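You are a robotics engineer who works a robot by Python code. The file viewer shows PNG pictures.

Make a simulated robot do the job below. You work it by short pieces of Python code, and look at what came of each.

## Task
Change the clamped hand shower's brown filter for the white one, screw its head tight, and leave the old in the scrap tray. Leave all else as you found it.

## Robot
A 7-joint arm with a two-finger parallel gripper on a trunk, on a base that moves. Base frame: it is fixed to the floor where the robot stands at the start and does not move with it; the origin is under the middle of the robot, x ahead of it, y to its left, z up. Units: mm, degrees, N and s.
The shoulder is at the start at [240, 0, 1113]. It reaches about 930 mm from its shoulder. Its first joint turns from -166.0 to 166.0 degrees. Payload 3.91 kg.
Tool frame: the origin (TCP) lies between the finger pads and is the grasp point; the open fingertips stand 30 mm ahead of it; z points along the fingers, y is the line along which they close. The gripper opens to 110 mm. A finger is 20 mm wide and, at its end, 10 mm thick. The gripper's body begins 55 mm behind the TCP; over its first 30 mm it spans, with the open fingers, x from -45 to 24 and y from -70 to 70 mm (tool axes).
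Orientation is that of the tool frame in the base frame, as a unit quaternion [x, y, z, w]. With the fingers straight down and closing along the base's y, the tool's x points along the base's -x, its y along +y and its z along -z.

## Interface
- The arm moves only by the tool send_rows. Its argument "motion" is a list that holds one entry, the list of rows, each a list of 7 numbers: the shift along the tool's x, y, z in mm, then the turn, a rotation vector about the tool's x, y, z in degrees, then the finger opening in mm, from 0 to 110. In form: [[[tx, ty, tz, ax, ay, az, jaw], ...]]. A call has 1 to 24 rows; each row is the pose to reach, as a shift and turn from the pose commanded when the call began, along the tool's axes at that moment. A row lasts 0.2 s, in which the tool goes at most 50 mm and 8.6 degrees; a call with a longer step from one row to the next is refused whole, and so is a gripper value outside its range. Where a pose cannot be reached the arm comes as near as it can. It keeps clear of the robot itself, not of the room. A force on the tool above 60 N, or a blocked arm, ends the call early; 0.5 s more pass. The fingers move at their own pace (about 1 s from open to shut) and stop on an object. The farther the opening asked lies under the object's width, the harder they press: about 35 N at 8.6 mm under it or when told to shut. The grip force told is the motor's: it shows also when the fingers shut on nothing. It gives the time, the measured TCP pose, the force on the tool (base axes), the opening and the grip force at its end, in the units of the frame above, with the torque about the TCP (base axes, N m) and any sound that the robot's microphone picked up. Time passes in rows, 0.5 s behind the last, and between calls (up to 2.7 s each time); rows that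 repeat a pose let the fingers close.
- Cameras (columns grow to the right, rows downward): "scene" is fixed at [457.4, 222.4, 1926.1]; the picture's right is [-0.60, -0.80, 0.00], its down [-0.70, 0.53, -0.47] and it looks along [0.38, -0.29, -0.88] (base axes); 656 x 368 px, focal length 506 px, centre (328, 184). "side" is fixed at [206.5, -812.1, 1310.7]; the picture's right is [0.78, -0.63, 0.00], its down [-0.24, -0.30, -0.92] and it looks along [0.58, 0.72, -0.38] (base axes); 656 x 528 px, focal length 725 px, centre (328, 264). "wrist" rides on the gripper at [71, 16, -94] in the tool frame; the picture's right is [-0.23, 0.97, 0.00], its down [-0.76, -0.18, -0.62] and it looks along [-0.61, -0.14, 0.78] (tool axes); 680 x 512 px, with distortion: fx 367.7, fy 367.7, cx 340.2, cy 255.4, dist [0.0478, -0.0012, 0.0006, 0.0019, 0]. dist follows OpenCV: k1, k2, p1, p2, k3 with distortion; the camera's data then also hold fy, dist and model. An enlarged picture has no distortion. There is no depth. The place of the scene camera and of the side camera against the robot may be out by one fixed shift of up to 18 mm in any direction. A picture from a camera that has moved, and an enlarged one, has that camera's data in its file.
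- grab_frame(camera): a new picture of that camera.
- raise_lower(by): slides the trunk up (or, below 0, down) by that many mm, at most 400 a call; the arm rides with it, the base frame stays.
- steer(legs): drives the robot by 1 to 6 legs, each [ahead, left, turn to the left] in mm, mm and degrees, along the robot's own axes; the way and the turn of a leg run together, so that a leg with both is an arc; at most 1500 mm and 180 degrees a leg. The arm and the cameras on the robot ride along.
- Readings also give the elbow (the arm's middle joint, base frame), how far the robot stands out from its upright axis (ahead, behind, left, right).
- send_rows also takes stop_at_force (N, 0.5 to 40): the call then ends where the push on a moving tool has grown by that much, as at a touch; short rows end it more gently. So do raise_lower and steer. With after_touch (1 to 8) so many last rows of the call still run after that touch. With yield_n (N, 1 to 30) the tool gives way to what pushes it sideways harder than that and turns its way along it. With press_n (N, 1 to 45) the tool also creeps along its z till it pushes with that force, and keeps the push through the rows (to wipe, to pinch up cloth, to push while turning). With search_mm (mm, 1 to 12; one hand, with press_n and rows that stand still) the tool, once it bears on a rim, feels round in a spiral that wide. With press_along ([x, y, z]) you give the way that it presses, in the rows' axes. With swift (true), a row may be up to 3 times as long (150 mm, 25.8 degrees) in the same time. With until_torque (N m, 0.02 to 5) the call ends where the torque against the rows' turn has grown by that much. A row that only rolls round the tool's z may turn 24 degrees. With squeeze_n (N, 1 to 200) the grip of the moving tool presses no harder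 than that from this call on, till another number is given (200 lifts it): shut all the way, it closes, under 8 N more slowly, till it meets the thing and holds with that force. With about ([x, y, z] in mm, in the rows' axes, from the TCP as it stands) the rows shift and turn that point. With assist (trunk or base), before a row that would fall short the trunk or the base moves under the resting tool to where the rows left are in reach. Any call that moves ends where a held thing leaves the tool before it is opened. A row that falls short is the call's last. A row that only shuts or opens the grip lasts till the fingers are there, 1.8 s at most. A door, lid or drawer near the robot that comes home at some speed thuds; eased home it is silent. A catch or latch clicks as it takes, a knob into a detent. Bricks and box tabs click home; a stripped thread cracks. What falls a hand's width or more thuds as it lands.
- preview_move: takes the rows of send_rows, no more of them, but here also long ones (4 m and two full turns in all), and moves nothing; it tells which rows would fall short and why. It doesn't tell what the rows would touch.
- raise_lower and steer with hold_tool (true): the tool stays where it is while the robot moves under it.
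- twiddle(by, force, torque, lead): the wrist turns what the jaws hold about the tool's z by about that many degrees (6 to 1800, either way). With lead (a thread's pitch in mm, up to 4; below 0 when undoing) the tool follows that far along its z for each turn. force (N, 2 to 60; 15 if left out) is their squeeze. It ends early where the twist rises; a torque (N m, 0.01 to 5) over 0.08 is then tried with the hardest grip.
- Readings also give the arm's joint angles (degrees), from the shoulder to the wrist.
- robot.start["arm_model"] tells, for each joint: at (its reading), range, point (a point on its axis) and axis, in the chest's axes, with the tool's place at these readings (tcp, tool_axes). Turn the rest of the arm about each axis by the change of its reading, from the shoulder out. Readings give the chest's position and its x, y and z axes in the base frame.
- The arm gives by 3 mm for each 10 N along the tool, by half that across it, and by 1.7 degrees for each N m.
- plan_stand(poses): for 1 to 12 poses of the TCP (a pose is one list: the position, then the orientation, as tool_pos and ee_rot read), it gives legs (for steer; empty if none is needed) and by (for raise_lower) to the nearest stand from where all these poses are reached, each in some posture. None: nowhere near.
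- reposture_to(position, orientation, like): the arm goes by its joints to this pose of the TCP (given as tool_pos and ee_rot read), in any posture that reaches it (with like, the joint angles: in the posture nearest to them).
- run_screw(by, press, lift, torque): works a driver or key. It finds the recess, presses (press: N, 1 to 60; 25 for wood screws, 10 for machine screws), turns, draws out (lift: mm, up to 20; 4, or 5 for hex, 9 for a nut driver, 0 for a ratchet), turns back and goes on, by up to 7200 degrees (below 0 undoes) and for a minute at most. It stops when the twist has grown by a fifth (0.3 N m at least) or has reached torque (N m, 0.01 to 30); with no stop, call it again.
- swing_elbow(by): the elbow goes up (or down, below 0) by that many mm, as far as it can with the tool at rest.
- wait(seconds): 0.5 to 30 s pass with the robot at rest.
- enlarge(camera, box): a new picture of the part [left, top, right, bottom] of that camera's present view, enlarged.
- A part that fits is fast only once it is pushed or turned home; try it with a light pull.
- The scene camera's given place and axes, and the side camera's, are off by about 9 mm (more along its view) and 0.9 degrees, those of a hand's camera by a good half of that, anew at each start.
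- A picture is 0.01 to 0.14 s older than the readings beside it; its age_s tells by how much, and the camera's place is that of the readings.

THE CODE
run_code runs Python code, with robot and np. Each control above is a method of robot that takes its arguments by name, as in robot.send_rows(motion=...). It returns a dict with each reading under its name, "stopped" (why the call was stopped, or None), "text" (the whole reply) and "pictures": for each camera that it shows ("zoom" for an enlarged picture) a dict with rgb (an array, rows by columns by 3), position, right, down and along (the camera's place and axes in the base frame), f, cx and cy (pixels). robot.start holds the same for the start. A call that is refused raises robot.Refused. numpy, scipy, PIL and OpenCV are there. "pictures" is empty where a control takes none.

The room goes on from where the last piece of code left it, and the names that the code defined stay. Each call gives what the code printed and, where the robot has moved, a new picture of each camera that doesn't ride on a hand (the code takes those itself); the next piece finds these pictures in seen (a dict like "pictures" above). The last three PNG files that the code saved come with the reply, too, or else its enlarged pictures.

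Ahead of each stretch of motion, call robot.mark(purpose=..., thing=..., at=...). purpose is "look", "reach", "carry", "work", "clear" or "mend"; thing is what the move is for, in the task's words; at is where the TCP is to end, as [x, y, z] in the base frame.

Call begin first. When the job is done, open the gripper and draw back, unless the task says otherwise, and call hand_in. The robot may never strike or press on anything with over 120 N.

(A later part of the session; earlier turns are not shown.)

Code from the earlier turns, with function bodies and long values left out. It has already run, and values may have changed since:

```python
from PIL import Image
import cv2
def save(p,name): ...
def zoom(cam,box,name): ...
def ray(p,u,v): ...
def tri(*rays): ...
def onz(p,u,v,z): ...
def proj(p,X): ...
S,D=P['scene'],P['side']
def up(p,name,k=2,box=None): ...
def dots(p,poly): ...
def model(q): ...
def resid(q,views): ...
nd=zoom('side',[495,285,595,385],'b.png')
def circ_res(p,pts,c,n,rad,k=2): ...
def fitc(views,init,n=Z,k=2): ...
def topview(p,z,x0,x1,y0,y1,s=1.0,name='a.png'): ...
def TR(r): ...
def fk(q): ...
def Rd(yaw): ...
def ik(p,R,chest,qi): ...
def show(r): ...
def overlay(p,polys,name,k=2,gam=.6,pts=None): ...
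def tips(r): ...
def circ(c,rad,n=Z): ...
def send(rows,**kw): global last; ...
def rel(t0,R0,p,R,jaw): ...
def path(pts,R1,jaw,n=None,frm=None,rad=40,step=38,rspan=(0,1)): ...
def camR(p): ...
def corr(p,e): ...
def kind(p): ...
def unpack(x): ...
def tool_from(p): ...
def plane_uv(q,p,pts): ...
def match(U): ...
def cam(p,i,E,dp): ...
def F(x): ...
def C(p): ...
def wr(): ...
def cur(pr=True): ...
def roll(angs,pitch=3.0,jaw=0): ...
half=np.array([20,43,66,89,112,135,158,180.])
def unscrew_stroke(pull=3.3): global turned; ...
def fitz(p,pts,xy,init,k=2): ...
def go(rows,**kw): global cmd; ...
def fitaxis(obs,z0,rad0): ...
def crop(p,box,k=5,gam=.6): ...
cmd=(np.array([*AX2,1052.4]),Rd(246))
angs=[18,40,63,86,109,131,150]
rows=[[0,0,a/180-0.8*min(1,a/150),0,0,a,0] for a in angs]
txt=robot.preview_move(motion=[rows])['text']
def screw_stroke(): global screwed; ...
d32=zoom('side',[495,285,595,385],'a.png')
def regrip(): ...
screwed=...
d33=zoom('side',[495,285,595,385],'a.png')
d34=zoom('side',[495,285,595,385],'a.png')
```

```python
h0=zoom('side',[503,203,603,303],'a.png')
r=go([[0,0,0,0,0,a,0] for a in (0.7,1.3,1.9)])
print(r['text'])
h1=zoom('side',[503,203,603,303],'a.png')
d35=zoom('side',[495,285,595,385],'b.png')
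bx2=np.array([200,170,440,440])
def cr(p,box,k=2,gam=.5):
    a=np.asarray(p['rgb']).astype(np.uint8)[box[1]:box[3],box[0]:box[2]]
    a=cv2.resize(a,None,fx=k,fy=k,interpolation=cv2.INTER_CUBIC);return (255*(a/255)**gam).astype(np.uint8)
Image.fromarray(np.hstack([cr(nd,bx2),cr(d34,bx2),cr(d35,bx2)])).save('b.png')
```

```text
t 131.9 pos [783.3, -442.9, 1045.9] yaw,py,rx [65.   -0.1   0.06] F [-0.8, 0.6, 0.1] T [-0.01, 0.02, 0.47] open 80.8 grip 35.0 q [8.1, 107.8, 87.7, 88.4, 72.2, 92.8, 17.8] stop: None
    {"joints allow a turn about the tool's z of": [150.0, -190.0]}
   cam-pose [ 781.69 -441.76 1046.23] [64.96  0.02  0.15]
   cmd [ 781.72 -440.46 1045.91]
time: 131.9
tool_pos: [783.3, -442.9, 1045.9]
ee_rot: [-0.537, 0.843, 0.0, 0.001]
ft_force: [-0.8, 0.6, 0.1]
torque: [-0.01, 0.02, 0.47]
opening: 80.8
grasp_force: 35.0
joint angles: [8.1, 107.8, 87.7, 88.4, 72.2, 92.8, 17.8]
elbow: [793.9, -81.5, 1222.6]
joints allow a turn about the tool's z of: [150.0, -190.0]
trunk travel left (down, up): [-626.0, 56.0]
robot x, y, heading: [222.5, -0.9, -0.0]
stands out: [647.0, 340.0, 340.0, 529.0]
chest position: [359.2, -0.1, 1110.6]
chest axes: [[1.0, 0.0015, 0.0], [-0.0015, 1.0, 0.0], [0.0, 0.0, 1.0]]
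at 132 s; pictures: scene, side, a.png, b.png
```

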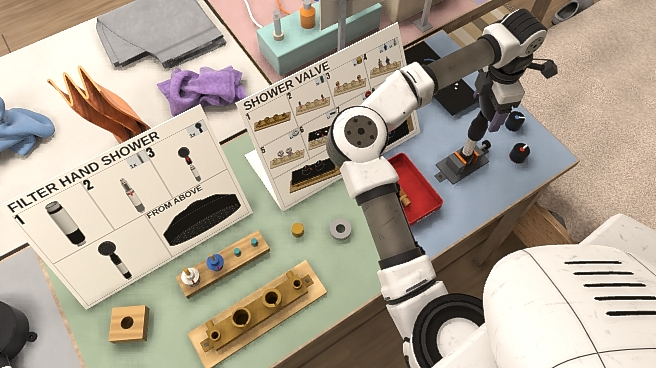

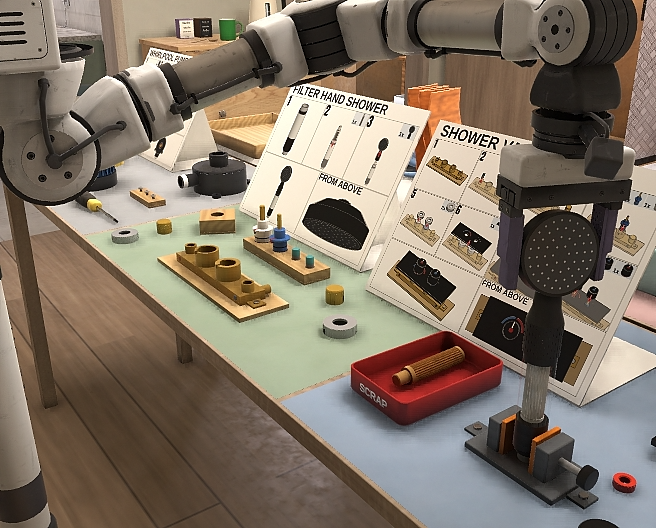

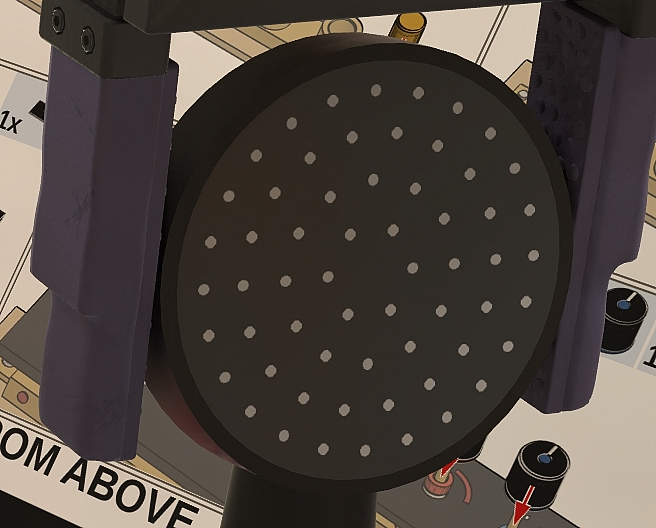

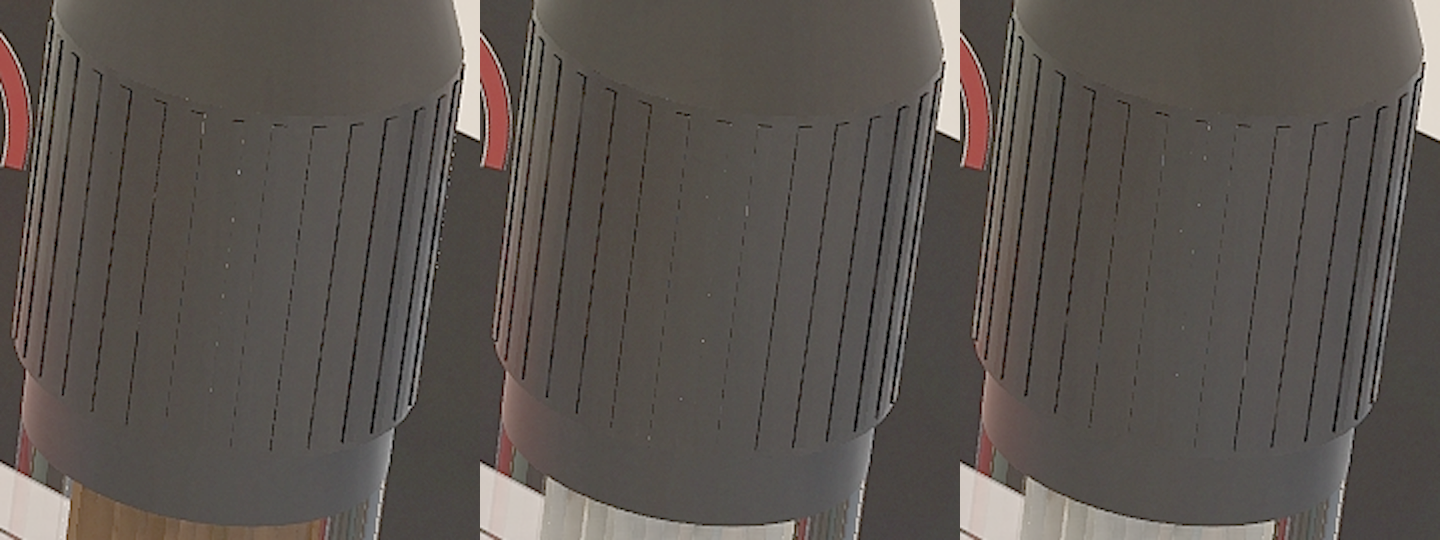

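```python
r=go([[0,0,0,0,0,a,0] for a in (0.8,1.5)])
print(r['text'].split('\n')[-2:])
```

```text
t 132.6 pos [783.3, -442.9, 1045.9] yaw,py,rx [65.   -0.1   0.06] F [-1.4, 0.6, -0.4] T [-0.01, 0.02, 1.33] open 80.8 grip 35.1 q [8.1, 107.8, 87.7, 88.4, 72.3, 92.8, 17.8] stop: None
    {"joints allow a turn about the tool's z of": [150.0, -200.0]}
   cam-pose [ 781.72 -441.79 1046.23] [64.94  0.02  0.15]
   cmd [ 781.72 -440.46 1045.91]
['chest position: [359.1, -0.1, 1110.7]', 'chest axes: [[1.0, 0.0015, 0.0001], [-0.0015, 1.0, 0.0], [-0.0001, 0.0, 1.0]]']
at 133 s; pictures: scene, side
```

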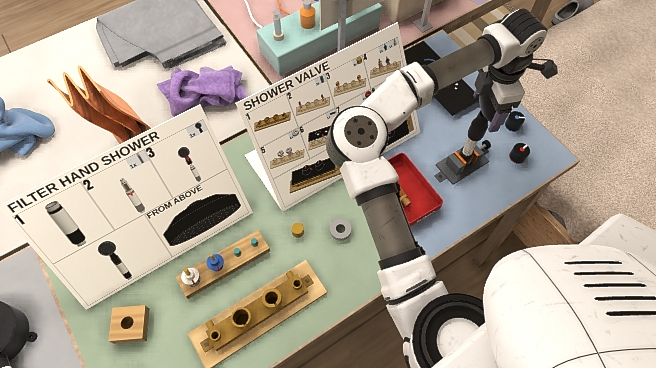

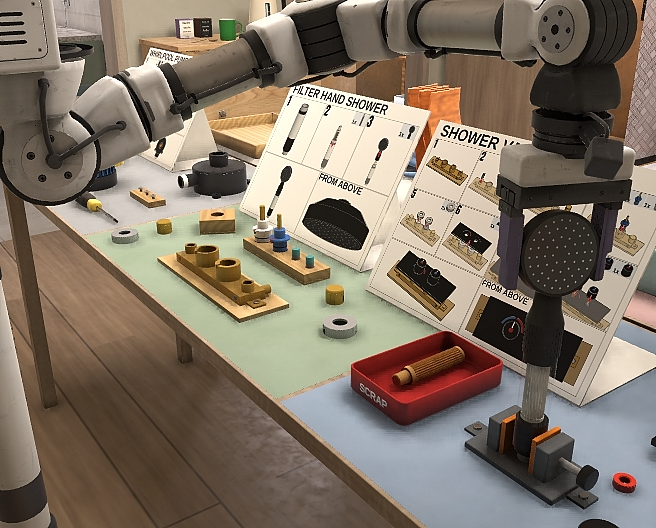

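```python
robot.mark(purpose='clear',thing="hand shower's head",at=[660,-430,1150])
r=go([[0,0,0,0,0,-1.8,110],[0,0,0,0,0,-1.8,110]])
rows=path([[*cmd[0][:2],1155],[660,-430,1155]],cmd[1],110,frm=cmd,rad=28,step=38)
txt=robot.preview_move(motion=[[list(x) for x in rows]])['text'];print(txt)
if r['opening']>95 and txt.startswith('every'): r=go(rows)
zf=zoom('side',[330,190,656,520],'a.png')
zs=zoom('scene',[350,70,560,240],'b.png')
Sf=robot.grab_frame(camera='scene')['pictures']['scene']
Image.fromarray(np.vstack([np.asarray(S['rgb']),np.asarray(Sf['rgb'])]).astype(np.uint8)).save('c.png')
```

```text
t 133.4 pos [783.3, -442.9, 1046.0] yaw,py,rx [64.58 -0.04  0.16] F [-0.4, 0.0, -0.2] T [-0.04, 0.03, 0.03] open 109.8 grip 0.1 q [8.1, 107.8, 87.7, 88.4, 72.3, 92.8, 18.2] stop: None
    {"joints allow a turn about the tool's z of": [150.0, -190.0]}
   cam-pose [ 782.65 -441.36 1047.  ] [64.57 -0.02  0.09]
   cmd [ 781.72 -440.46 1045.91]
every row is in reach
t 135.5 pos [660.8, -433.1, 1155.2] yaw,py,rx [64.58 -0.04  0.16] F [-0.1, 0.1, 0.2] T [0.0, 0.0, -0.03] open 109.8 grip 0.0 q [11.8, 115.3, 75.1, 95.1, 63.0, 101.3, 2.5] stop: None
    {"joints allow a turn about the tool's z of": [170.0, -180.0]}
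   cam-pose [ 660.99 -432.32 1155.43] [64.51 -0.    0.03]
   cmd [ 660. -430. 1155.]
at 135 s; pictures: scene, side, a.png, b.png, c.png
```

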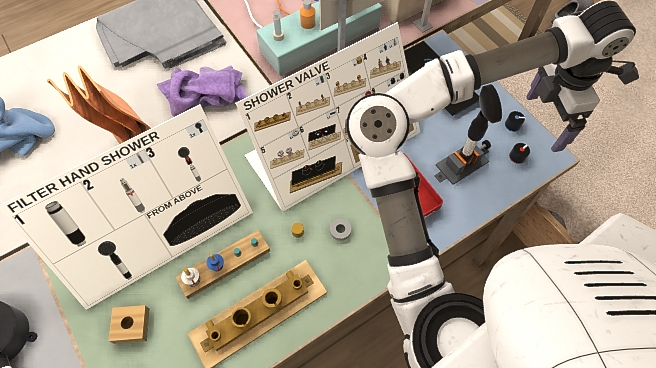

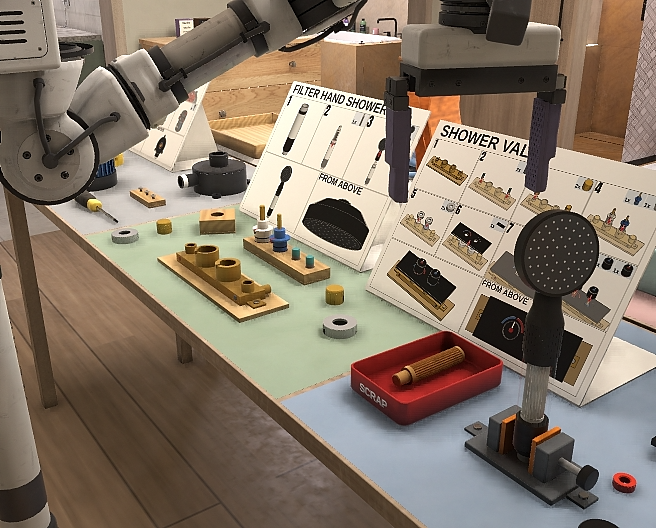

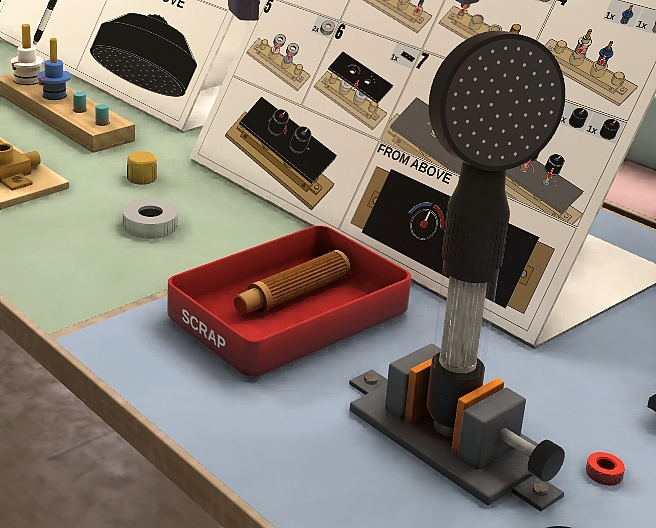

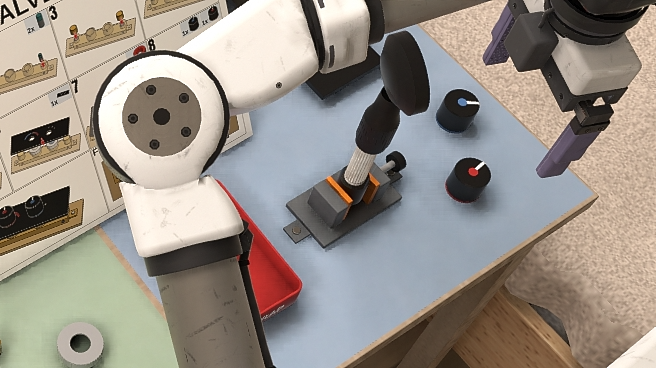

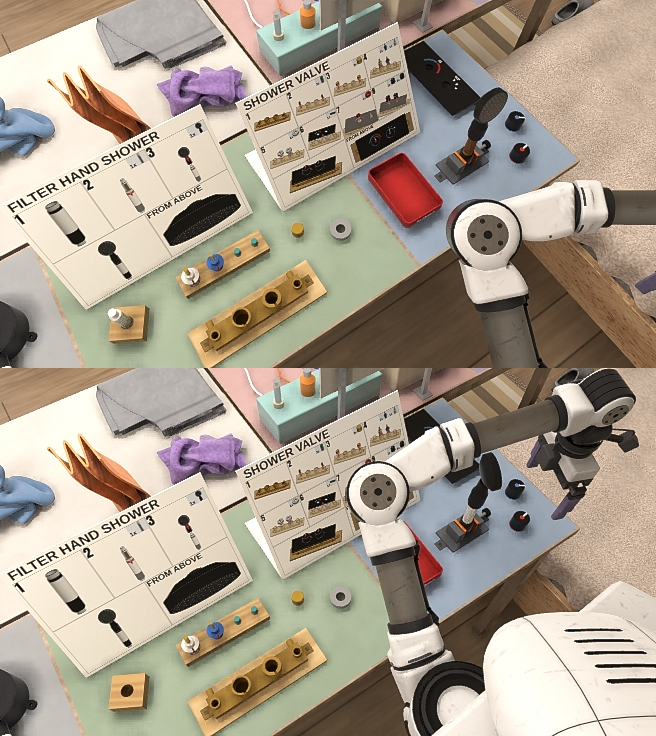

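Request:
hand_in()

```text
Handed in.
```

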